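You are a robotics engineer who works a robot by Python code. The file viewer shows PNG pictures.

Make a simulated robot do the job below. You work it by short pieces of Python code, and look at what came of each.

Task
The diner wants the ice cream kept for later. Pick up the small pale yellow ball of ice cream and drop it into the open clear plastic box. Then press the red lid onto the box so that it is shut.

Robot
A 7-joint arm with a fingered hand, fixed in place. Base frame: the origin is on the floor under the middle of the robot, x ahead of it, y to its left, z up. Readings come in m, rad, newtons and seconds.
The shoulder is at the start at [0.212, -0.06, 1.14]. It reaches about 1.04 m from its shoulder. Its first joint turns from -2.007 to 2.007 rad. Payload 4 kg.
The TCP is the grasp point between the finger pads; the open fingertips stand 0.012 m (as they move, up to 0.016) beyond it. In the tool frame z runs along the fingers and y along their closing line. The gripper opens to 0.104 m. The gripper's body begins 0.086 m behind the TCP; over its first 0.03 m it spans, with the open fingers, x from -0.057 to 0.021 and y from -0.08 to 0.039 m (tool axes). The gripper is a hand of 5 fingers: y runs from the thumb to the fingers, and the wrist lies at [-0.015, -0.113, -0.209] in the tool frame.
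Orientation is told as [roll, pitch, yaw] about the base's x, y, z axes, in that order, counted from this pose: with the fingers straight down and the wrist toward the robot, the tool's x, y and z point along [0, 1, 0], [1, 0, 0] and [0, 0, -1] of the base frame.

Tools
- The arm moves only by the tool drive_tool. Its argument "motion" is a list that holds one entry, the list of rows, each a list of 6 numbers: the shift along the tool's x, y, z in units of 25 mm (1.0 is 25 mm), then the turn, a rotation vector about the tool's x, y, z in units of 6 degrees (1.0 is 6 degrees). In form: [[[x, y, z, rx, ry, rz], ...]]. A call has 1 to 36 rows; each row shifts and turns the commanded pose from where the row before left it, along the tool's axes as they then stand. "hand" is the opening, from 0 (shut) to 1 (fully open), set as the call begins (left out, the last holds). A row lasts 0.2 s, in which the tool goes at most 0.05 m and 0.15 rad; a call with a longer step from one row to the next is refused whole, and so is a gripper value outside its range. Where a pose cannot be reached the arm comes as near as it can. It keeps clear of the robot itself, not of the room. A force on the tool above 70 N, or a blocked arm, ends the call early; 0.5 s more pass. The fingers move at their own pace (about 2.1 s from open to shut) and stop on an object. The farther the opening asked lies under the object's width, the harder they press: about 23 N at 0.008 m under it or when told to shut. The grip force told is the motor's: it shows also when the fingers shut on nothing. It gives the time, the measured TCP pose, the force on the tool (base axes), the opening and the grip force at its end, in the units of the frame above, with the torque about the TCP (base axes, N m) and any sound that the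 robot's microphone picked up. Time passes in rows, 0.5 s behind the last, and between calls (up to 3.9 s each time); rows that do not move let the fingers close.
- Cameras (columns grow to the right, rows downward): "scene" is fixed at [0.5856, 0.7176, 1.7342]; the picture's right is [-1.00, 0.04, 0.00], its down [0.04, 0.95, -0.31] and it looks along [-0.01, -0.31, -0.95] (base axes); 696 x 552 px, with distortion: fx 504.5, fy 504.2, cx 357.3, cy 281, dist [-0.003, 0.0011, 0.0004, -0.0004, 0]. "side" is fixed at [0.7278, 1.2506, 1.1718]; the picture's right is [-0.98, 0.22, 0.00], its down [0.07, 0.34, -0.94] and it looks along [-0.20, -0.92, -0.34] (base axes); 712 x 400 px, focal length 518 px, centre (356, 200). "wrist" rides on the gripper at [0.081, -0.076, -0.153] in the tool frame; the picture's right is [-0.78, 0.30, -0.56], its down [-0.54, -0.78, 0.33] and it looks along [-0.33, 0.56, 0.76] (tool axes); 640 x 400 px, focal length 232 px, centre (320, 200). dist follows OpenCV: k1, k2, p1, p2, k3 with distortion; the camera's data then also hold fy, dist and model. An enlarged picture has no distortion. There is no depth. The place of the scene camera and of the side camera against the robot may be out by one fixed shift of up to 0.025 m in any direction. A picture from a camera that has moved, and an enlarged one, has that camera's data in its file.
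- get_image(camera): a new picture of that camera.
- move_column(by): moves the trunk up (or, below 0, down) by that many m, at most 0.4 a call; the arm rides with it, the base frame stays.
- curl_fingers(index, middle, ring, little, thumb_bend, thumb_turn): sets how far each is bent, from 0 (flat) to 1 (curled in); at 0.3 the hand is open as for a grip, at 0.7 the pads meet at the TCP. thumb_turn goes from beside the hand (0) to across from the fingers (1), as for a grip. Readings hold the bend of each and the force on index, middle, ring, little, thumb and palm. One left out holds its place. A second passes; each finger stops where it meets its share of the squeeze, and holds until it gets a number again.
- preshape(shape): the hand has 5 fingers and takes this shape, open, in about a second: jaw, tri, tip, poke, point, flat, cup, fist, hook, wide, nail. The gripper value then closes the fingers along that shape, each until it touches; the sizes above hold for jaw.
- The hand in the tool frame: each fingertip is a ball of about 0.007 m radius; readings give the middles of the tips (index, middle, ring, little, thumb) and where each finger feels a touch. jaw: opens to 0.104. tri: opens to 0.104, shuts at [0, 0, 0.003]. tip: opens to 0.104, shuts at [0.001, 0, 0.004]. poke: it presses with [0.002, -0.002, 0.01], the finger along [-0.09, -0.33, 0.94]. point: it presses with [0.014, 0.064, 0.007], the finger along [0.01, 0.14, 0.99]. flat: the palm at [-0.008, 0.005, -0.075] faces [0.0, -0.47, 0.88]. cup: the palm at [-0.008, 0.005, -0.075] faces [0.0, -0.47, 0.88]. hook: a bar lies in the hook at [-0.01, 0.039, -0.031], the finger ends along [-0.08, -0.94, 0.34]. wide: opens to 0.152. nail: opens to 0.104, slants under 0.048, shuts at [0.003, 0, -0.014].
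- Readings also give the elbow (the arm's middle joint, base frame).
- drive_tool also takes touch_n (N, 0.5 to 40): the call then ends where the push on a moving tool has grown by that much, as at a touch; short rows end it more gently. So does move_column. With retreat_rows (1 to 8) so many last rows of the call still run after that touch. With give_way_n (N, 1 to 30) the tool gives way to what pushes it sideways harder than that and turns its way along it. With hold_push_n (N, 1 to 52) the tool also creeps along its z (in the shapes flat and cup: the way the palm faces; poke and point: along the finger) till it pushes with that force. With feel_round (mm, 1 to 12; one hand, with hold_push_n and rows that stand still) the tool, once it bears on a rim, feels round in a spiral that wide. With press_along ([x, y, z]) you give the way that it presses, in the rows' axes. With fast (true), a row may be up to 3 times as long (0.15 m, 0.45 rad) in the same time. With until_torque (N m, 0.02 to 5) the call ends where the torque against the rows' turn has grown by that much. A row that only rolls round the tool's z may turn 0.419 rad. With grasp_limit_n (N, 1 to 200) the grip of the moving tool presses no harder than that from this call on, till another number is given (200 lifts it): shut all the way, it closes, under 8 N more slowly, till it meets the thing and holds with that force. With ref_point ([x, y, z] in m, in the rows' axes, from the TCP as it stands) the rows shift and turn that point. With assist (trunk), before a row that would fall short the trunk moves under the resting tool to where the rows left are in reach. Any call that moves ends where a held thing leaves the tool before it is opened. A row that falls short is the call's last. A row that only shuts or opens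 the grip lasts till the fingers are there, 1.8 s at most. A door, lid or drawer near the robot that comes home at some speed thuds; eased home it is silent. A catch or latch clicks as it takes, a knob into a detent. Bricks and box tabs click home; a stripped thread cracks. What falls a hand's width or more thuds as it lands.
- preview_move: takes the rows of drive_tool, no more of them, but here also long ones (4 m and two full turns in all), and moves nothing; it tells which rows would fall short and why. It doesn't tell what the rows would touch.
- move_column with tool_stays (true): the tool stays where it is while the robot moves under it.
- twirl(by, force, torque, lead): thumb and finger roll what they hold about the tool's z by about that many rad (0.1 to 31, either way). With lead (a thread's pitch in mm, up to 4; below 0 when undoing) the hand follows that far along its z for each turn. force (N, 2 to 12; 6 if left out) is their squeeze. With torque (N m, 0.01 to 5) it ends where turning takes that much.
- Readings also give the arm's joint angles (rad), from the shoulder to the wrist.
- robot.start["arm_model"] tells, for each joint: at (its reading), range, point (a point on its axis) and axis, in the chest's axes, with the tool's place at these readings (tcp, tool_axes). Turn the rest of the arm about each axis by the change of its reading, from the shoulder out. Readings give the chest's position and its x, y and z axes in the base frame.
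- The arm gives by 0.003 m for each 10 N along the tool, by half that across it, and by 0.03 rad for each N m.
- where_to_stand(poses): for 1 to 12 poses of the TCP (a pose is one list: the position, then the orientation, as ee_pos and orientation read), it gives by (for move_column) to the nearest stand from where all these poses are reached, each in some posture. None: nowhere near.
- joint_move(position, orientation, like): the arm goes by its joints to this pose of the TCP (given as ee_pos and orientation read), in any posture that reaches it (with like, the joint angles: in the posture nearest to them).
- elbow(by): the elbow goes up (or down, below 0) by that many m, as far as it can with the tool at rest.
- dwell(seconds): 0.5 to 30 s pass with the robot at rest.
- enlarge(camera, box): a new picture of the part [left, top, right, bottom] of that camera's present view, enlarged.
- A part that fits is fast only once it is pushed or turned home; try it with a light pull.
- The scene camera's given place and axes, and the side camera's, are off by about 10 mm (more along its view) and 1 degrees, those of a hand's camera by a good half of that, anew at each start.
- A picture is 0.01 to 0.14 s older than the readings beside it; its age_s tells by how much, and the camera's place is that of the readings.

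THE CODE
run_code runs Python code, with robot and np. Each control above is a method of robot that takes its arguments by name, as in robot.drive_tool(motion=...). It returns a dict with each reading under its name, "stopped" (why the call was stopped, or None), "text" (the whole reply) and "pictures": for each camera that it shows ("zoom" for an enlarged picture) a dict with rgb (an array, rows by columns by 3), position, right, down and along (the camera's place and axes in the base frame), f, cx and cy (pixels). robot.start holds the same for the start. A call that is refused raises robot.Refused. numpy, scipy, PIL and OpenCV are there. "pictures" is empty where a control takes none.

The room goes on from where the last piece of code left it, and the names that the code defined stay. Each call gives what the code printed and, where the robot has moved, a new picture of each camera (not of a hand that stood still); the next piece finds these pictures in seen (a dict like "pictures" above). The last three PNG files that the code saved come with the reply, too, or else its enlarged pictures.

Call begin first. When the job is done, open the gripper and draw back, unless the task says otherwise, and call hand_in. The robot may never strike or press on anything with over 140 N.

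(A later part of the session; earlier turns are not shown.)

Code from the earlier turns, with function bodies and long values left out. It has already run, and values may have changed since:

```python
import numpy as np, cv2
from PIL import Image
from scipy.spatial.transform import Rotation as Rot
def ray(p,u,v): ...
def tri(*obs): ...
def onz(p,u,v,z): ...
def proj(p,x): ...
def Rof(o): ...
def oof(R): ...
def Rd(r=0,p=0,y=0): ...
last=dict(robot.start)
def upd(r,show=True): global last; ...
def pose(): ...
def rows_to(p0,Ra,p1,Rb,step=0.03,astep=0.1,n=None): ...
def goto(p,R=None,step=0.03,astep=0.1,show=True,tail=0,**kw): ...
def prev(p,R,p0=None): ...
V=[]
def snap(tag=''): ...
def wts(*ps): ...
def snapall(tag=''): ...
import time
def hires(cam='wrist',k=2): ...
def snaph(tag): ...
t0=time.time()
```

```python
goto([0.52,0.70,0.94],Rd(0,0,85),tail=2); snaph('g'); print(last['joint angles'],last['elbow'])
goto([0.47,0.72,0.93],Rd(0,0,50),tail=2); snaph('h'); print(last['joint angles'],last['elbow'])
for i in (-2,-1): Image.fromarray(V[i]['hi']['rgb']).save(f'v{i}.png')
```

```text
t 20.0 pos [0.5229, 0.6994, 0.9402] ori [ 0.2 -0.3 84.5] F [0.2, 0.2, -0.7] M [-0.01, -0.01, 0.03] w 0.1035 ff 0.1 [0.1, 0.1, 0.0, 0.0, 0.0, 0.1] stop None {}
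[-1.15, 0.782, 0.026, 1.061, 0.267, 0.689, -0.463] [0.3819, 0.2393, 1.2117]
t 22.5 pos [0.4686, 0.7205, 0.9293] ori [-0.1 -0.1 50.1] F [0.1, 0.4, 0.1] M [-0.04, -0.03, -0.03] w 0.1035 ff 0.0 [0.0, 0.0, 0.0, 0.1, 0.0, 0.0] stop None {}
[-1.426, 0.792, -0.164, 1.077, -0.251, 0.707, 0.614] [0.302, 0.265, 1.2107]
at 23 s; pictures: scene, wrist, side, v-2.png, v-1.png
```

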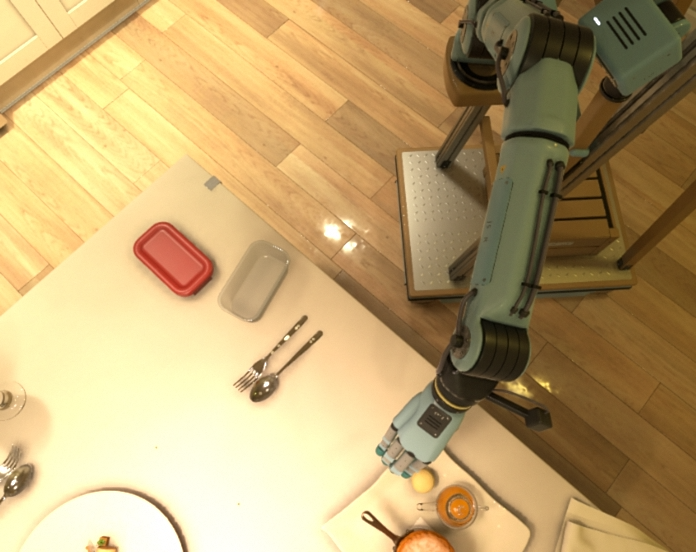

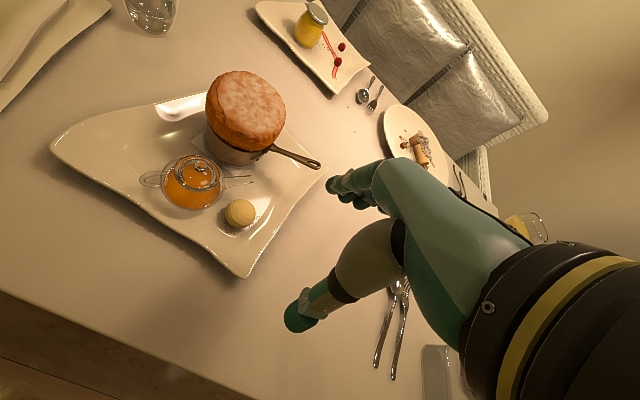

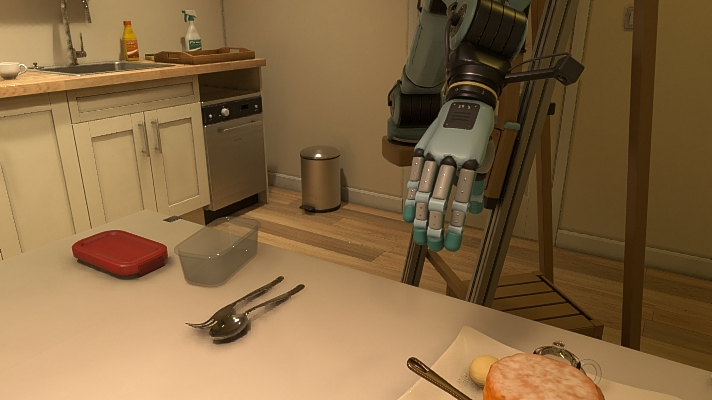

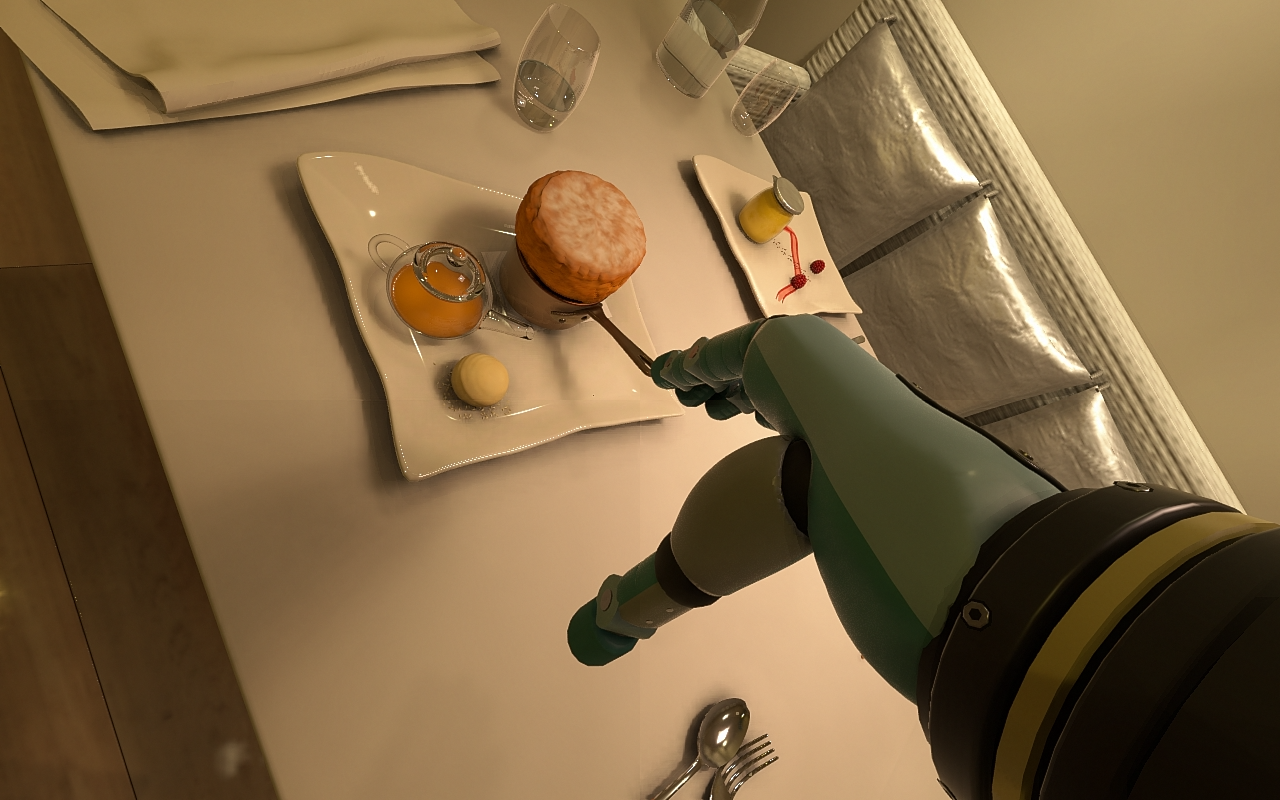

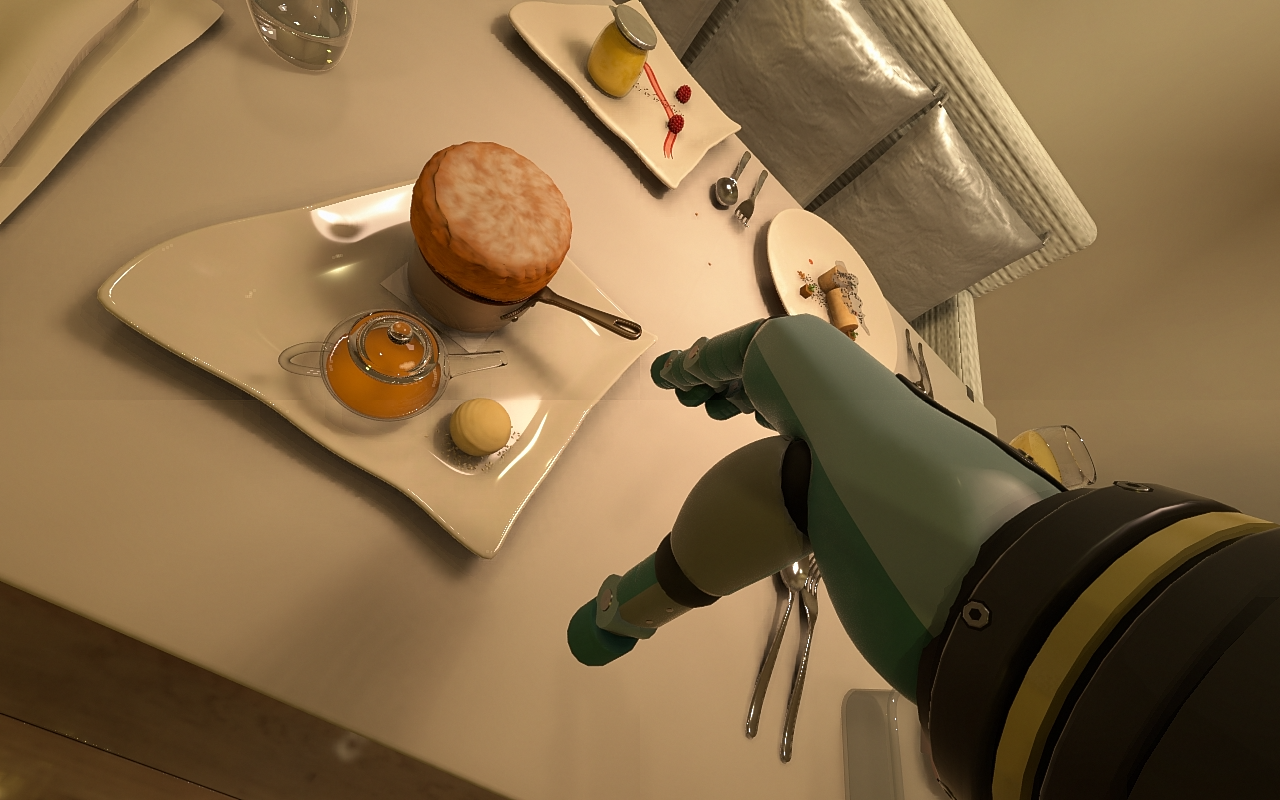

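```python
from scipy.optimize import least_squares
def camR(p): 
    M=np.array([p['right'],p['down'],p['along']]).T
    u,s,vt=np.linalg.svd(M);return u@vt
HV=[v for v in V if 'hi' in v]
for v in HV:
    print(v['tag'],(v['R'].T@(v['hi']['position']-v['p'])).round(4),Rot.from_matrix(v['R'].T@camR(v['hi'])).as_rotvec().round(4))
mask=np.full((800,1280),255,np.uint8)
cv2.fillPoly(mask,[np.array([[640,345],[760,305],[820,305],[910,365],[1070,478],[1150,472],[1280,505],[1280,800],[920,800],[905,705],[830,630],[800,565],[720,610],[600,680],[555,650],[565,600],[660,530],[700,460],[740,432],[660,410]])],0)
sift=cv2.SIFT_create(6000,contrastThreshold=0.015)
def feats(v):
    g=cv2.cvtColor(v['hi']['rgb'],cv2.COLOR_RGB2GRAY)
    m=mask.copy();m[396:404]=0;m[:,636:644]=0
    k,d=sift.detectAndCompute(g,m)
    v['kp']=np.array([x.pt for x in k])+0.5;d=np.sqrt(d/d.sum(1,keepdims=True));v['ds']=d.astype(np.float32)
for v in HV: feats(v)
def matches():
    bf=cv2.BFMatcher();M=[]
    for i in range(len(HV)):
        for j in range(i+1,len(HV)):
            a,b=HV[i],HV[j];n=0
            for m,m2 in bf.knnMatch(a['ds'],b['ds'],k=2):
                if m.distance<0.75*m2.distance:
                    ua,ub=a['kp'][m.queryIdx],b['kp'][m.trainIdx]
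                    o1,d1=ray(a['hi'],*ua);o2,d2=ray(b['hi'],*ub)
                    nn=np.cross(o2-o1,d1);nn/=np.linalg.norm(nn)
                    if abs(nn@d2)<0.04:
                        M.append((i,j,*ua,*ub));n+=1
            if n: print(a['tag'],b['tag'],n,end='; ')
    return np.array(M)
M=matches()
```

```text
a [ 0.0819 -0.0781 -0.1512] [-0.6729  0.6705  2.5074]
b [ 0.0788 -0.0776 -0.1549] [-0.6727  0.6698  2.5064]
c [ 0.0817 -0.0765 -0.154 ] [-0.6756  0.6726  2.5055]
d [ 0.0833 -0.0782 -0.1541] [-0.6726  0.6727  2.509 ]
e [ 0.0815 -0.0768 -0.1541] [-0.6719  0.6692  2.5091]
f [ 0.081  -0.0761 -0.153 ] [-0.6757  0.6708  2.5076]
g [ 0.0821 -0.0761 -0.1536] [-0.6748  0.6728  2.5087]
h [ 0.0822 -0.0772 -0.1534] [-0.6735  0.6722  2.5071]
a b 17; a c 178; a d 56; a e 209; a g 1; b c 25; b d 10; b e 26; b f 19; b g 5; b h 17; c d 15; c e 233; c f 2; c g 1; d e 21; e f 9; e g 5; e h 3; f g 293; f h 427; g h 316;
at 23 s; pictures: none, as the robot has not moved
```

```python
r=robot.get_image(camera='wrist');print(r.keys(),r['text'])
print(r['pictures']['wrist']['position'],V[-1]['w']['position'],V[-1]['hi']['position'])
r=upd(robot.dwell(seconds=0.5))
a,R=pose();p=robot.get_image(camera='wrist')['pictures']['wrist']
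print((R.T@(p['position']-a)).round(4),Rot.from_matrix(R.T@camR(p)).as_rotvec().round(4))
for v in HV: print(v['tag'],v['w']['position']-v['hi']['position'])
def camfix(p,x,dx=None):
    Rc=camR(p);Rn=Rc@Rot.from_rotvec(x[3:6]).as_matrix();o=p['position']+Rc@x[:3]
    if dx is not None:
        Rn=Rot.from_rotvec(dx[3:6]).as_matrix()@Rn;o=o+dx[:3]
    q=dict(p);q.update(position=o,right=Rn[:,0],down=Rn[:,1],along=Rn[:,2]);return q
def rays(p,uv):
    uv=np.atleast_2d(uv)
    d=p['along'][None]+np.outer((uv[:,0]-p['cx'])/p['f'],p['right'])+np.outer((uv[:,1]-p['cy'])/p.get('fy',p['f']),p['down'])
    return d/np.linalg.norm(d,axis=1,keepdims=True)
def epi(x,per=True):
    C=[camfix(v['hi'],x[:6],x[6+6*i:12+6*i] if per else None) for i,v in enumerate(HV)]
    res=np.zeros(len(M))
    for i,j in set(map(tuple,M[:,:2].astype(int))):
        s=(M[:,0]==i)&(M[:,1]==j)
        d1=rays(C[i],M[s,2:4]);d2=rays(C[j],M[s,4:6]);b=C[j]['position']-C[i]['position']
        n1=np.cross(b,d1);n2=np.cross(b,d2)
        res[s]=(n1*d2).sum(1)/np.sqrt((n1**2).sum(1)+(n2**2).sum(1))*465
    return res
def f(x):
    e=epi(x);e=np.sign(e)*np.sqrt(np.log1p((e/0.6)**2))*0.6
    pr=np.concatenate([x[:3]/0.005,x[3:6]/0.01,(x[6:].reshape(-1,6)/np.array([.0007]*3+[.002]*3)).ravel()])
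    return np.concatenate([e/0.6,pr])
x0=np.zeros(6+6*len(HV))
print(np.median(abs(epi(x0))))
s=least_squares(f,x0,x_scale=0.001)
print(np.median(abs(epi(s.x))),s.x[:6].round(4));print(s.x[6:].reshape(-1,6).round(4))
print(np.sqrt(np.diag(np.linalg.inv(s.jac.T@s.jac)))[:6].round(4))
HE=s.x[:6].copy()
```

```text
dict_keys(['stopped', 'text', 'taken', 'pictures']) taken
[0.3557 0.714  1.0825] [0.3557 0.714  1.0825] [0.3557 0.714  1.0825]
t 23.1 pos [0.4687, 0.7205, 0.9294] ori [-0.1 -0.2 50.2] F [-0.3, -1.0, 0.0] M [-0.02, -0.03, 0.0] w 0.1035 ff 0.1 [0.0, 0.0, 0.1, 0.0, 0.1, 0.1] stop None {}
[ 0.0824 -0.0768 -0.1535] [-0.6739  0.669   2.5086]
a [0. 0. 0.]
b [0. 0. 0.]
c [0. 0. 0.]
d [0. 0. 0.]
e [0. 0. 0.]
f [0. 0. 0.]
g [0. 0. 0.]
h [0. 0. 0.]
1.394585668832014
0.08562749603394024 [-0.0043  0.0022 -0.005   0.0018 -0.0069  0.006 ]
[[ 0.0004 -0.0001  0.0006 -0.0005 -0.002   0.001 ]
 [-0.      0.0001 -0.     -0.0001  0.0014  0.0003]
 [ 0.0001 -0.0003 -0.0002  0.0013  0.0005 -0.0007]
 [-0.0005 -0.0004 -0.0005  0.      0.0009  0.0011]
 [-0.      0.001   0.0001  0.0005 -0.001   0.0002]
 [-0.0001  0.0003 -0.0002 -0.0001 -0.0005 -0.0019]
 [ 0.0004 -0.0007 -0.0005 -0.0008 -0.0008 -0.    ]
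 [-0.0002  0.0001  0.0008 -0.0003  0.0004 -0.    ]]
[0.0029 0.0019 0.0038 0.0017 0.0019 0.0019]
at 23 s; pictures: scene, wrist, side
```

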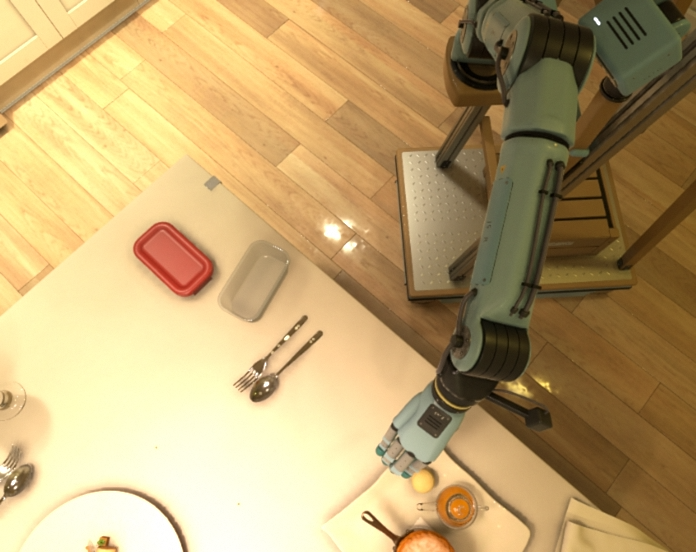

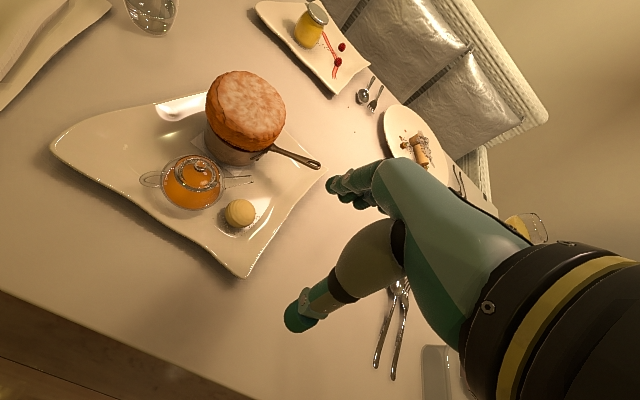

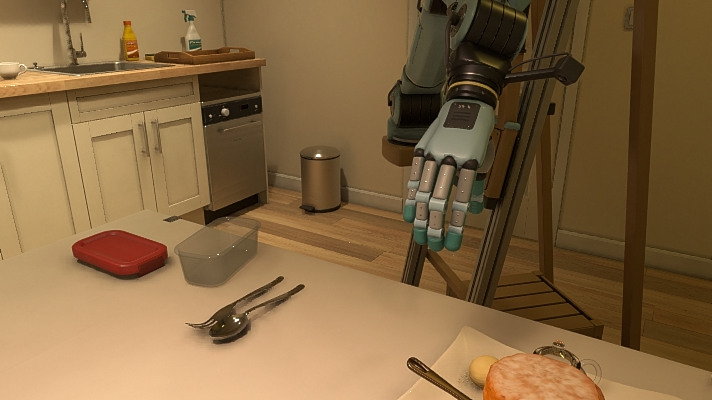

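```python
from PIL import ImageDraw
for i,v in enumerate(HV): v['c']=camfix(v['hi'],s.x[:6],s.x[6+6*i:12+6*i])
H={v['tag']:v for v in HV}
Rtc=Rot.from_rotvec(np.mean([Rot.from_matrix(v['R'].T@camR(v['hi'])).as_rotvec() for v in HV],0)).as_matrix()
ptc=np.array([0.081,-0.076,-0.153])
print('mean',np.mean([v['R'].T@(v['hi']['position']-v['p']) for v in HV],0), robot.start['pictures']['wrist']['position']-np.array(robot.start['ee_pos']))
def toolcam(k=2,he=None):
    p=dict(position=ptc.copy(),right=Rtc[:,0],down=Rtc[:,1],along=Rtc[:,2],f=232.5*k,cx=320*k,cy=200*k)
    return camfix(p,HE if he is None else he)
tips=np.array(last['fingertips'])
im=Image.fromarray(H['h']['hi']['rgb']).crop((520,300,820,700)).resize((900,1200),Image.LANCZOS);d=ImageDraw.Draw(im)
for he,col in ((np.zeros(6),'red'),(HE,'yellow')):
    c=toolcam(2,he)
    for t in tips:
        u=(proj(c,t)-[520,300])*3;r=0.007*465/((t-c['position'])@c['along'])*3
        d.ellipse([u[0]-r,u[1]-r,u[0]+r,u[1]+r],outline=col)
im.save('o.png')
def T(**k): return tri(*[(H[t]['c'],*uv) for t,uv in k.items()])
print('ball',T(f=(254,291),g=(480,379),h=(480,427)))
print('knob',T(f=(107,136),g=(457,256),h=(400,330)))
print('handle end',T(f=(459,212),h=(641,332)))
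print('spout',T(f=(285,213),g=(527,333),h=(503,358)))
print('plate corner',T(f=(225,423),g=(412,479),h=(488,557)))
print('plate corner2',T(f=(521,253),g=(682,414),h=(657,339)))
print('souffle top',T(g=(592,222),h=(497,205)))
print('crumb',T(b=(467,88),c=(158,142),e=(461,170),f=(648,323)))
print('crumb2',T(f=(619,205),h=(709,264)))
```

```text
mean [ 0.08156279 -0.07706955 -0.15353291] [-0.0762  0.0813  0.1533]
ball (array([0.4588, 0.7967, 0.7632]), [0.0001, 0.0004, 0.0004])
knob (array([0.4055, 0.8428, 0.8214]), [0.0005, 0.0007, 0.0005])
handle end (array([0.5731, 0.8387, 0.8278]), [0.0001, 0.0001])
spout (array([0.474 , 0.8365, 0.7925]), [0.0019, 0.0019, 0.0004])
plate corner (array([0.4474, 0.7093, 0.7619]), [0.0003, 0.0012, 0.001])
plate corner2 (array([0.6439, 0.8615, 0.7653]), [0.001, 0.0017, 0.0007])
souffle top (array([0.476 , 0.9295, 0.8366]), [0.0008, 0.0008])
crumb (array([0.9872, 0.8157, 0.6379]), [0.0233, 0.0252, 0.0809, 0.1165])
crumb2 (array([0.794 , 0.9778, 0.7391]), [0.0002, 0.0002])
at 23 s; pictures: o.png
```

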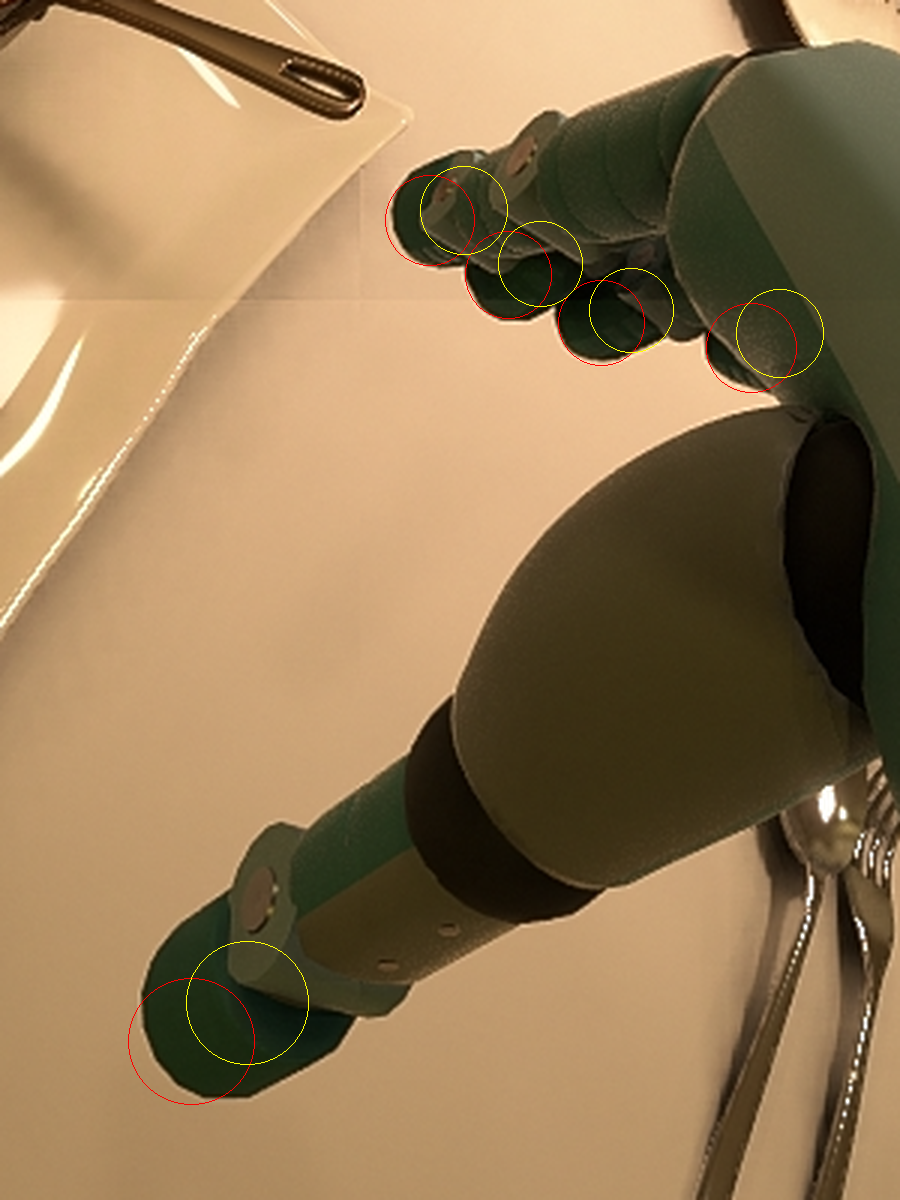

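```python
tipobs=np.array([[665.7,374],[691.7,391.7],[721,405.3],[590.7,643.3]]);tip3=tips[[0,1,2,4]].copy()
def f2(x):
    return np.concatenate([f(x),((proj(toolcam(2,x[:6]),tip3)-tipobs)/1.5).ravel()])
s=least_squares(f2,s.x,x_scale=0.001)
print(np.median(abs(epi(s.x))),s.x[:6].round(4));print(s.x[6:].reshape(-1,6).round(4))
print(np.sqrt(np.diag(np.linalg.inv(s.jac.T@s.jac)))[:6].round(4))
HE=s.x[:6].copy();print(proj(toolcam(2),tip3)-tipobs)
for i,v in enumerate(HV): v['c']=camfix(v['hi'],s.x[:6],s.x[6+6*i:12+6*i])
print('ball',T(f=(254,291),g=(480,379),h=(480,427)))
print('knob',T(f=(107,136),g=(457,256),h=(400,330)))
print('handle end',T(f=(459,212),h=(641,332)))
print('spout',T(f=(285,213),g=(527,333),h=(503,358)))
print('plate corner',T(f=(225,423),g=(412,479),h=(488,557)))
print('souffle top',T(g=(592,222),h=(497,205)))
print('crumb',T(b=(467,88),c=(158,142),e=(461,170)))
print('crumb',T(e=(175,135),f=(648,323)))
print('crumb2',T(f=(619,205),h=(709,264)))
zb=robot.enlarge(camera='wrist',box=[190,150,350,250])['pictures']['zoom']
```

```text
0.08900784435564969 [-0.0004 -0.0005 -0.0059 -0.0005 -0.0056  0.0092]
[[ 0.0004  0.0001  0.0005 -0.     -0.0022  0.0012]
 [-0.0006 -0.0004 -0.0003 -0.0014  0.0014  0.0001]
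 [-0.0001 -0.0006 -0.0002  0.0018  0.0002 -0.0005]
 [ 0.      0.0008 -0.0003  0.0006  0.0006  0.0016]
 [ 0.0001  0.0008  0.0002  0.0013 -0.0013  0.0006]
 [-0.0005  0.0002 -0.0002 -0.0006 -0.     -0.002 ]
 [ 0.0007 -0.0013 -0.0006 -0.0015 -0.0008 -0.0008]
 [-0.0001  0.0004  0.0009 -0.0007  0.0008 -0.    ]]
[0.0005 0.0005 0.0008 0.0016 0.0019 0.0018]
[[ 0.31851931  0.87226072]
 [-0.04423569  0.53722201]
 [ 0.9723842   2.22275134]
 [ 1.30578835 -3.67340228]]
ball (array([0.4614, 0.7977, 0.7677]), [0.0003, 0.0005, 0.0004])
knob (array([0.4085, 0.8439, 0.8257]), [0.0004, 0.0006, 0.0004])
handle end (array([0.5758, 0.839 , 0.832 ]), [0.0001, 0.0001])
spout (array([0.4768, 0.8373, 0.7968]), [0.002, 0.002, 0.0005])
plate corner (array([0.4497, 0.7105, 0.7664]), [0.0001, 0.0011, 0.001])
souffle top (array([0.479 , 0.9298, 0.8411]), [0.0008, 0.0008])
crumb (array([0.9561, 0.7109, 0.7441]), [0.0011, 0.0004, 0.0008])
crumb (array([0.8029, 0.8221, 0.7394]), [0.0003, 0.0003])
crumb2 (array([0.7968, 0.9769, 0.7433]), [0.0002, 0.0002])
at 23 s; pictures: 122_zoom.png
```

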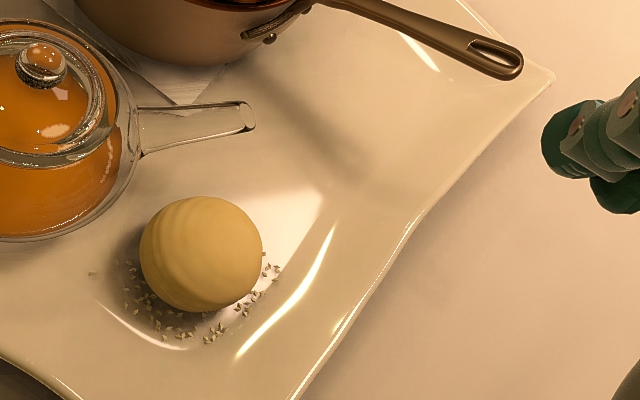

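```python
r=upd(robot.preshape(shape='tri'));print(r['fingertips'],r['bend'])
r=upd(robot.drive_tool(motion=[[[0]*6]*5],hand=0.62));print(r['fingertips'],r['bend'])
ball=np.array([0.4614,0.7977,0.7677])
for yaw,tilt in ((25,0),(25,10),(30,0),(30,10)):
    R=Rd(0,0,yaw)@Rot.from_euler('y',tilt,degrees=True).as_matrix()
    print(yaw,tilt,R[:,2].round(2));prev(ball+[0,0,0.12],R);prev(ball,R)
```

```text
t 23.9 pos [0.4688, 0.7204, 0.9294] ori [-0.1 -0.2 50.2] F [0.1, 0.5, 1.0] M [0.0, 0.02, -0.01] w 0.1018 ff 0.0 [0.0, 0.0, 0.0, 0.0, 0.1, 0.1] stop None {}
[[0.0094, 0.058, 0.0033], [-0.0091, 0.0593, 0.0042], [-0.0246, -0.0062, -0.0535], [-0.0358, -0.0094, -0.0548], [0.0, -0.0596, 0.0023]] [0.31, 0.3, 0.94, 0.92, 0.3, 0.97]
t 25.9 pos [0.4688, 0.7204, 0.9294] ori [-0.1 -0.2 50.2] F [0.2, -0.3, 0.1] M [-0.02, 0.01, -0.02] w 0.0645 ff 0.0 [0.0, 0.0, 0.0, 0.1, 0.0, 0.0] stop None {}
[[0.0085, 0.0387, 0.0046], [-0.0088, 0.0386, 0.0047], [-0.0246, -0.0071, -0.056], [-0.0366, -0.0083, -0.062], [0.0, -0.0395, 0.0024]] [0.45, 0.45, 0.95, 0.96, 0.46, 0.99]
25 0 [ 0.  0. -1.]
would fall short: row 4 (row 4: the arm is stretched; short by 0.014 m and 0.07 rad; no clear posture reaches the last pose from here; it does with the tool turned by [0.471, 0.227, 0.0] rad about the base axes; with assist the robot looks for a place from which the rows are in reach)
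fingertips at the last pose, as now bent (base frame): [[0.493, 0.823, 0.884], [0.501, 0.806, 0.884], [0.466, 0.772, 0.944], [0.47, 0.761, 0.95], [0.425, 0.781, 0.885]]
every row is in reach
fingertips at the last pose, as now bent (base frame): [[0.493, 0.823, 0.764], [0.5, 0.806, 0.764], [0.465, 0.772, 0.824], [0.47, 0.761, 0.83], [0.425, 0.781, 0.765]]
25 10 [-0.07  0.16 -0.98]
every row is in reach
fingertips at the last pose, as now bent (base frame): [[0.493, 0.823, 0.885], [0.5, 0.807, 0.882], [0.47, 0.764, 0.939], [0.474, 0.752, 0.943], [0.425, 0.782, 0.885]]
every row is in reach
fingertips at the last pose, as now bent (base frame): [[0.492, 0.823, 0.766], [0.5, 0.807, 0.762], [0.469, 0.764, 0.819], [0.474, 0.752, 0.823], [0.425, 0.781, 0.765]]
30 0 [ 0.  0. -1.]
would fall short: row 3 (row 3: the arm is stretched; short by 0.008 m and 0.035 rad; the last pose is in reach with the trunk moved by 0.1 m; with assist the robot looks for a place from which the rows are in reach)
fingertips at the last pose, as now bent (base frame): [[0.491, 0.825, 0.884], [0.5, 0.81, 0.884], [0.468, 0.773, 0.944], [0.473, 0.762, 0.95], [0.427, 0.778, 0.885]]
every row is in reach
fingertips at the last pose, as now bent (base frame): [[0.49, 0.825, 0.764], [0.499, 0.81, 0.764], [0.468, 0.773, 0.824], [0.473, 0.762, 0.83], [0.426, 0.778, 0.765]]
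30 10 [-0.09  0.15 -0.98]
every row is in reach
fingertips at the last pose, as now bent (base frame): [[0.49, 0.826, 0.885], [0.499, 0.81, 0.882], [0.473, 0.765, 0.939], [0.478, 0.753, 0.943], [0.426, 0.779, 0.885]]
every row is in reach
fingertips at the last pose, as now bent (base frame): [[0.49, 0.826, 0.765], [0.499, 0.81, 0.762], [0.472, 0.765, 0.819], [0.478, 0.753, 0.823], [0.426, 0.778, 0.765]]
at 26 s; pictures: scene, wrist, side
```

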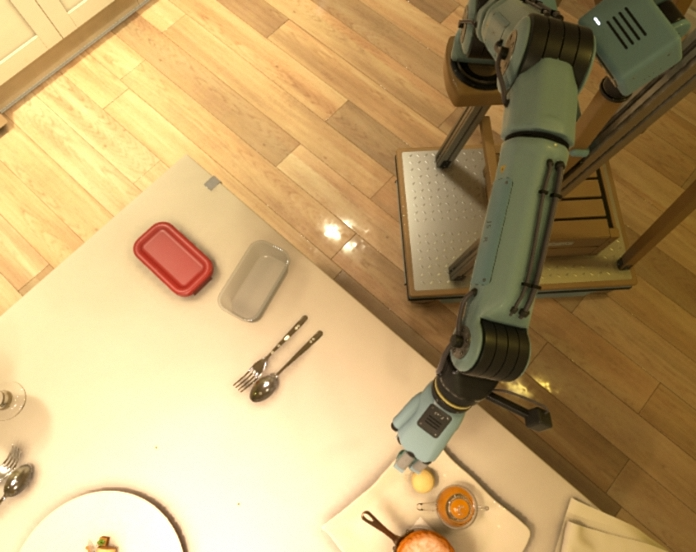

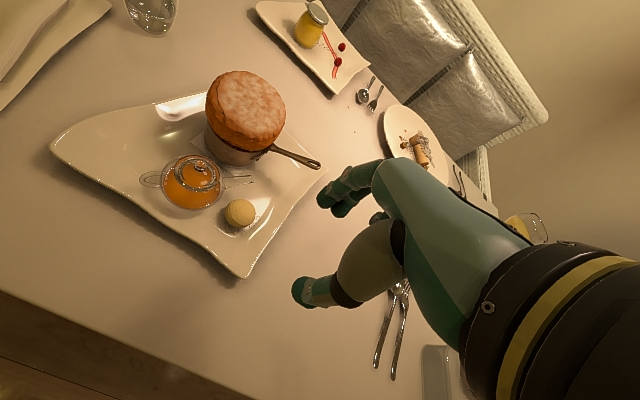

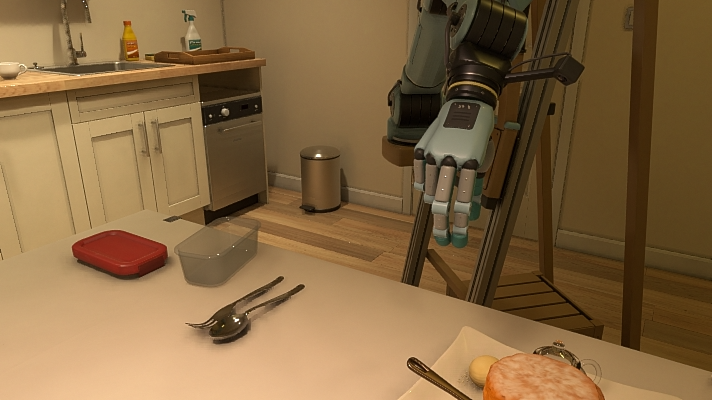

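```python
Rg=Rd(0,0,25)@Rot.from_euler('y',12,degrees=True).as_matrix()
goto(ball-Rg[:,2]*0.13,Rg,tail=1)
goto(ball-Rg[:,2]*0.075,Rg,step=0.015,tail=2)
def wz(box=(180,120,440,380)):
    return camfix(robot.enlarge(camera='wrist',box=list(box))['pictures']['zoom'],HE)
c=wz((160,150,400,350))
im=Image.fromarray(c['rgb']);d=ImageDraw.Draw(im);u=proj(c,ball);r=0.0215*c['f']/((ball-c['position'])@c['along'])
d.ellipse([u[0]-r,u[1]-r,u[0]+r,u[1]+r],outline='red');im.save('o.png')
Image.fromarray(robot.enlarge(camera='side',box=[400,250,620,400])['pictures']['zoom']['rgb']).save('o2.png')
print(last['joint angles'])
```

```text
t 27.4 pos [0.4744, 0.7735, 0.8952] ori [12.1  0.2 25. ] F [0.2, 0.0, -0.4] M [-0.01, 0.04, 0.02] w 0.0643 ff 0.0 [0.0, 0.0, 0.0, 0.0, 0.1, 0.0] stop None {}
t 28.7 pos [0.465, 0.7829, 0.842] ori [12.2  0.2 25. ] F [0.5, -0.1, 0.4] M [0.04, 0.01, 0.0] w 0.0643 ff 0.1 [0.0, 0.0, 0.0, 0.0, 0.0, 0.0] stop None {}
[-1.52, 1.051, -0.342, 0.853, -0.188, 0.742, 1.168]
at 29 s; pictures: scene, wrist, side, o.png, o2.png
```

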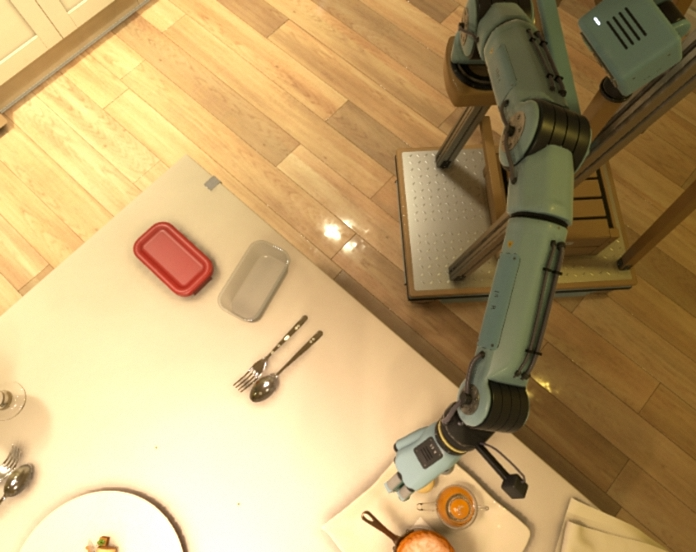

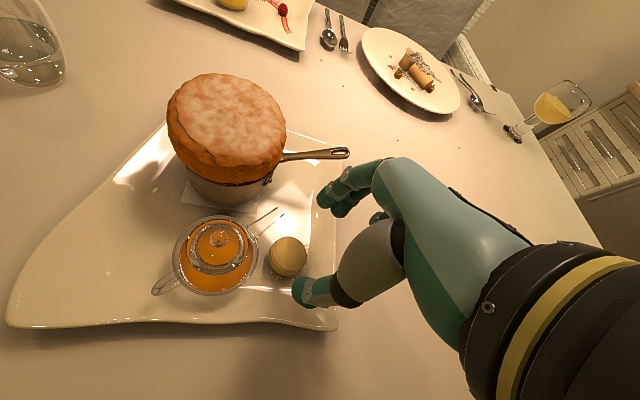

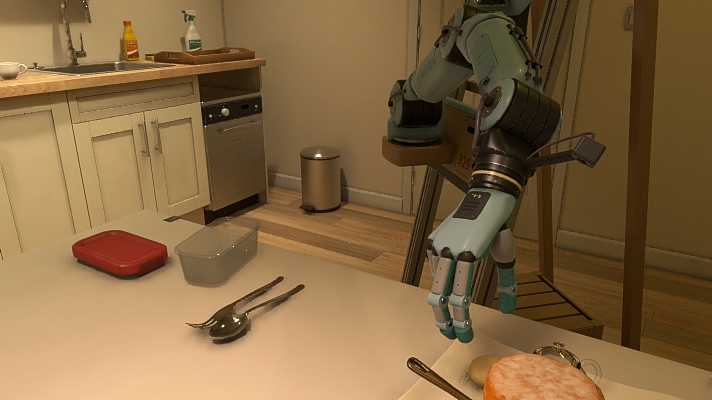

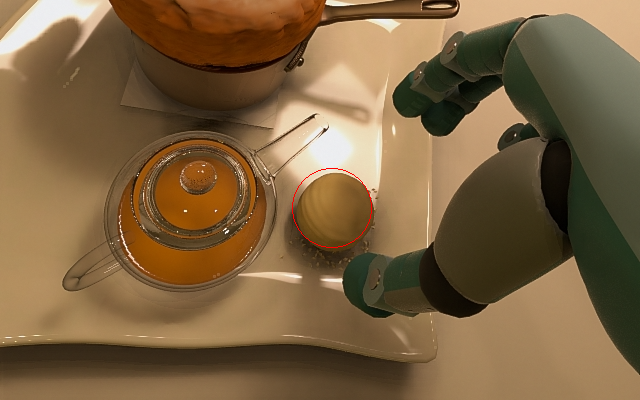

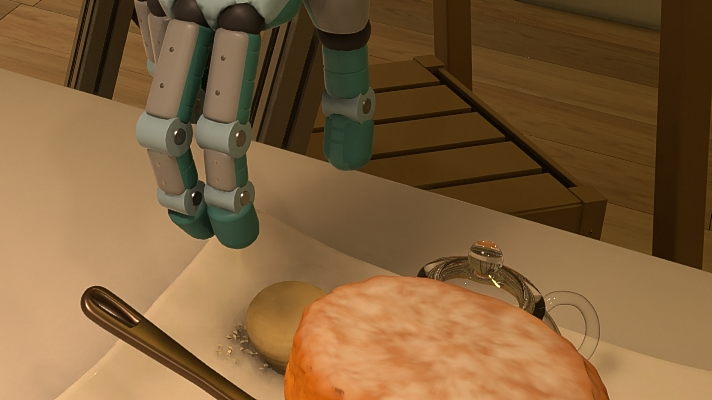

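```python
b2,e=tri((H['f']['c'],254,291),(H['g']['c'],480,379),(H['h']['c'],480,427),(c,334.5,212),(c,334.5,212))
print(b2,e)
ball=b2
def truepose():
    p=robot.get_image(camera='wrist')['pictures']['wrist']
    R=camR(p)@Rtc.T
    return p['position']-R@ptc,R
print(truepose()[0],pose()[0])
goto(ball-Rg[:,2]*0.03,Rg,step=0.01,tail=2,touch_n=4)
c=wz((200,170,400,330))
im=Image.fromarray(c['rgb']);d=ImageDraw.Draw(im);u=proj(c,ball);r=0.0215*c['f']/((ball-c['position'])@c['along'])
d.ellipse([u[0]-r,u[1]-r,u[0]+r,u[1]+r],outline='red');im.save('o.png');print(u)
Image.fromarray(robot.enlarge(camera='side',box=[400,250,620,400])['pictures']['zoom']['rgb']).save('o2.png')
print(truepose()[0],pose()[0])
```

```text
[0.4608 0.796  0.7703] [0.0011, 0.0009, 0.0008, 0.0009, 0.0009]
[0.46398903 0.7833016  0.84201639] [0.465  0.7829 0.842 ]
t 31.0 pos [0.465, 0.7928, 0.7975] ori [11.7 -0.2 24.9] F [-0.5, 0.5, 0.6] M [-0.01, 0.02, -0.02] w 0.0643 ff 0.2 [0.1, 0.0, 0.1, 0.0, 0.0, 0.0] stop None {}
[331.33853227 200.34235445]
[0.46398942 0.79095848 0.79893807] [0.465  0.7928 0.7975]
at 31 s; pictures: scene, wrist, side, o.png, o2.png
```

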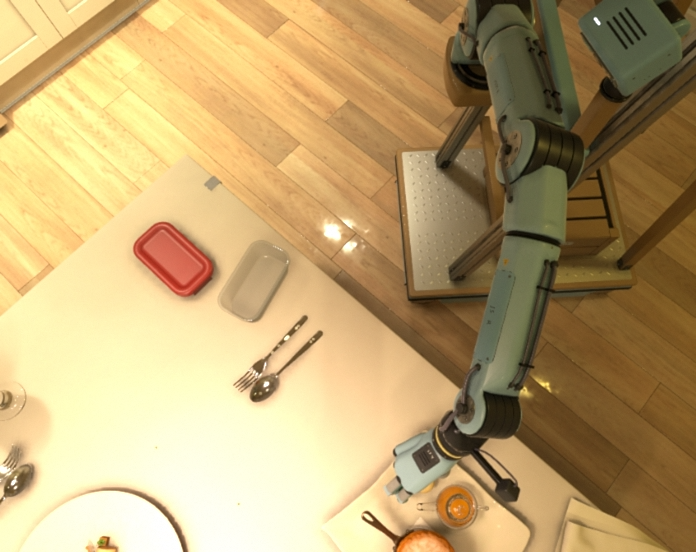

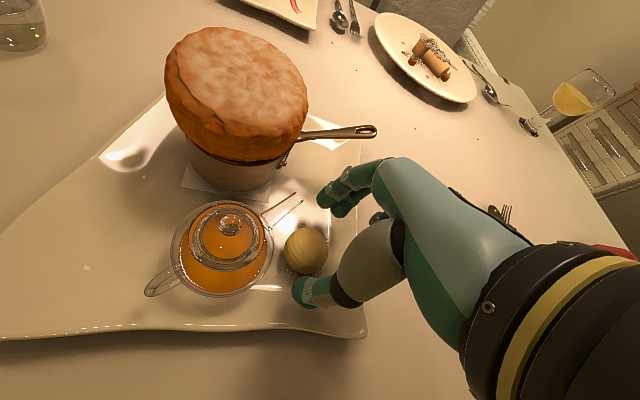

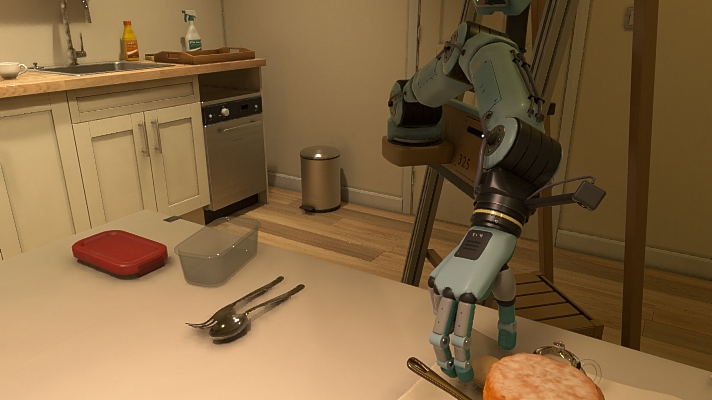

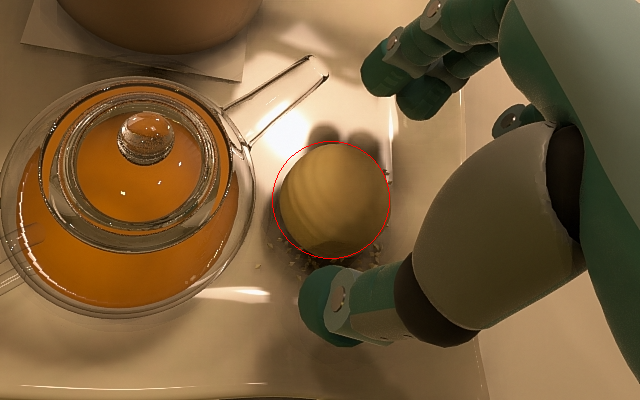

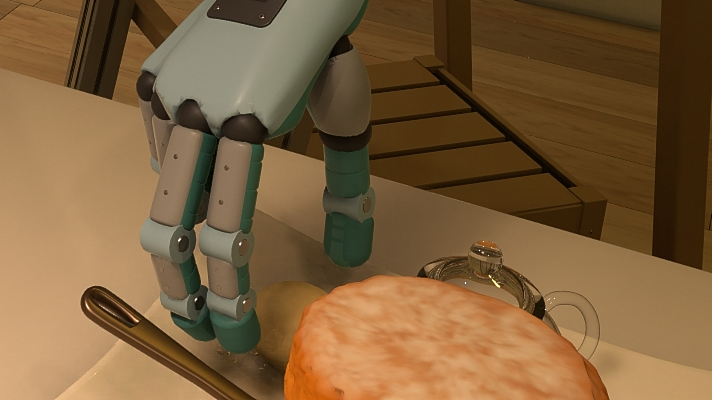

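```python
goto([0.4612,0.7955,0.7695],Rg,step=0.006,tail=2,touch_n=3)
c=wz((220,170,420,330))
Image.fromarray(c['rgb']).save('o.png')
Image.fromarray(robot.enlarge(camera='side',box=[400,250,620,400])['pictures']['zoom']['rgb']).save('o2.png')
print(truepose()[0],pose()[0], proj(c,pose()[0]+pose()[1][:,2]*0.003))
```

```text
t 33.0 pos [0.4611, 0.7925, 0.7763] ori [11.9  0.3 25. ] F [0.0, 0.5, 0.7] M [0.01, -0.02, -0.01] w 0.0646 ff 0.0 [0.1, 0.0, 0.0, 0.0, 0.6, 0.1] stop stopped in row 7: the force on the tool changed by as much as was asked; the commanded pose now lies on the row's line, as far along as the tool got {}
[0.46149459 0.79257608 0.77508776] [0.4611 0.7925 0.7763] [322.04492026 184.10628652]
at 33 s; pictures: scene, wrist, side, o.png, o2.png
```

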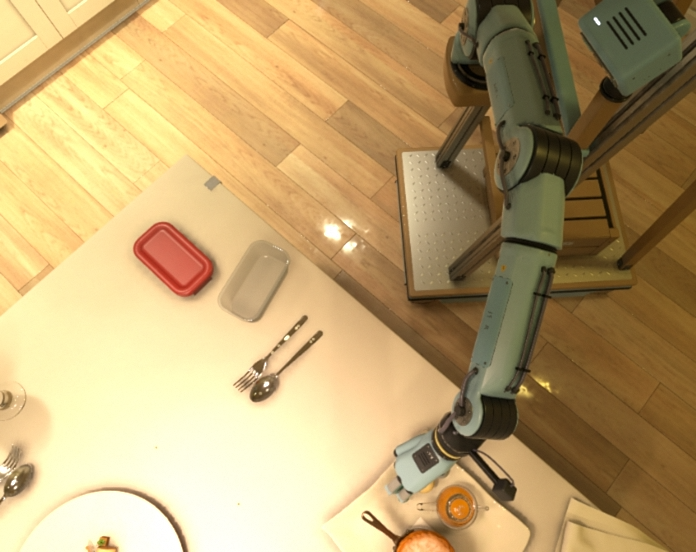

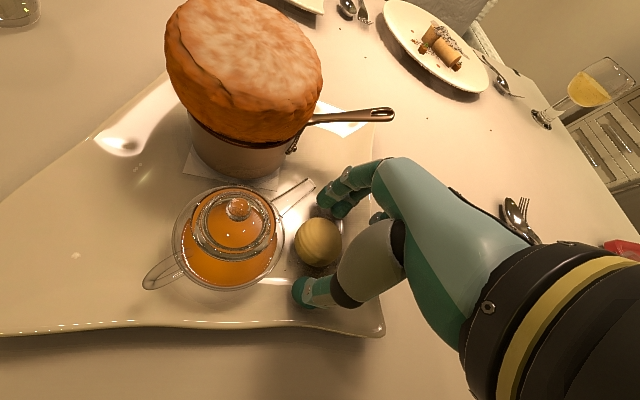

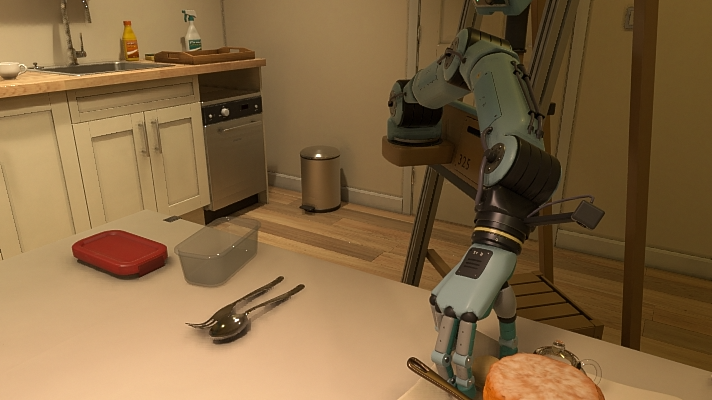

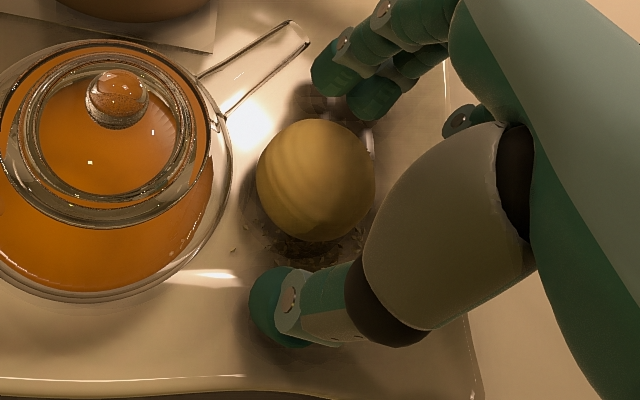

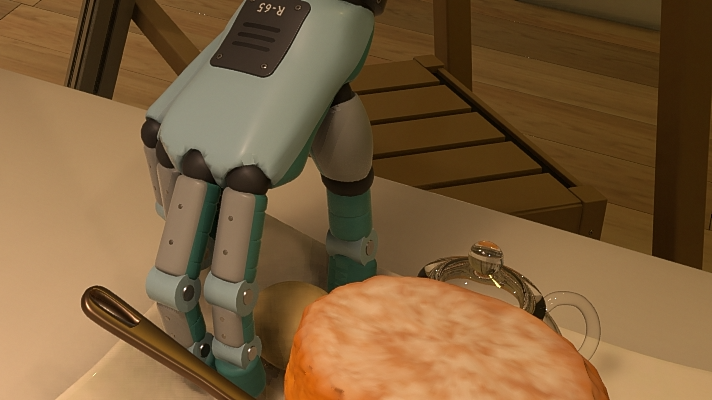

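```python
print(last['text'])
b3,e=tri((H['f']['c'],254,291),(H['g']['c'],480,379),(H['h']['c'],480,427),(c,315.5,180.5),(c,315.5,180.5),(c,315.5,180.5))
a,R=truepose();print(b3,e,R.T@(b3-a))
goto(pose()[0]+[0,0,0.002],Rg,show=False)
r=upd(robot.drive_tool(motion=[[[0]*6]*4],hand=0.49));print(r['fingertips'])
goto([b3[0],b3[1]-0.0005,0.771],Rg,step=0.003,tail=2,touch_n=2.5)
c=wz((220,170,420,330))
Image.fromarray(c['rgb']).save('o.png')
print(truepose()[0],pose()[0], proj(c,pose()[0]+pose()[1][:,2]*0.003))
```

```text
t: 33.0
ee_pos: [0.4611, 0.7925, 0.7763]
orientation: [0.208, 0.005, 0.436]
contact_force: [0.0, 0.5, 0.7]
mean force: [0.79, -0.06, 5.08]
moment: [0.01, -0.02, -0.01]
width: 0.0646
finger_force: 0.0
shape: tri
bend: [0.45, 0.45, 0.95, 0.96, 0.45, 0.99]
finger forces: [0.1, 0.0, 0.0, 0.0, 0.6, 0.1]
fingertips: [[0.0085, 0.0387, 0.0046], [-0.0088, 0.0386, 0.0047], [-0.0246, -0.0071, -0.056], [-0.0366, -0.0083, -0.062], [0.0, -0.0395, 0.0024]]
touch: [-, -, -, -, [-0.006, -0.0432, 0.0102]]
joint angles: [-1.525, 1.15, -0.353, 0.831, -0.19, 0.681, 1.213]
elbow: [0.2812, 0.343, 1.0778]
joints allow a turn about the tool's z of: [0.349, -1.745]
trunk travel left (down, up): [-0.474, 0.436]
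chest position: [0.2487, 0.0011, 0.9391]
chest axes: [[1.0, 0.0, -0.0007], [0.0, 1.0, -0.0012], [0.0007, 0.0012, 1.0]]
stopped in row 7: the force on the tool changed by as much as was asked; the commanded pose now lies on the row's line, as far along as the tool got
[0.461  0.7957 0.7713] [0.001, 0.0006, 0.0012, 0.0004, 0.0004, 0.0004] [0.00218726 0.00089027 0.00433289]
t 35.3 pos [0.462, 0.792, 0.7785] ori [11.9  0.2 25. ] F [-0.7, -0.7, -1.0] M [-0.02, -0.01, -0.01] w 0.0512 ff 0.0 [0.0, 0.0, 0.1, 0.1, 0.1, 0.0] stop None {}
[[0.0097, 0.0332, 0.0038], [-0.0089, 0.0329, 0.0042], [-0.0252, -0.0073, -0.0545], [-0.0361, -0.0085, -0.0625], [0.0002, -0.0331, 0.0033]]
t 36.6 pos [0.4623, 0.7948, 0.7732] ori [12.1 -0.6 24.9] F [-0.1, -0.6, 1.9] M [0.03, -0.04, -0.05] w 0.0509 ff 0.1 [0.0, 1.1, 0.1, 0.0, 0.1, 0.0] stop stopped in row 4: the force on the tool changed by as much as was asked; the commanded pose now lies on the row's line, as far along as the tool got {}
[0.46161348 0.79470768 0.77413697] [0.4623 0.7948 0.7732] [321.33505679 183.5314834 ]
at 37 s; pictures: scene, wrist, side, o.png
```

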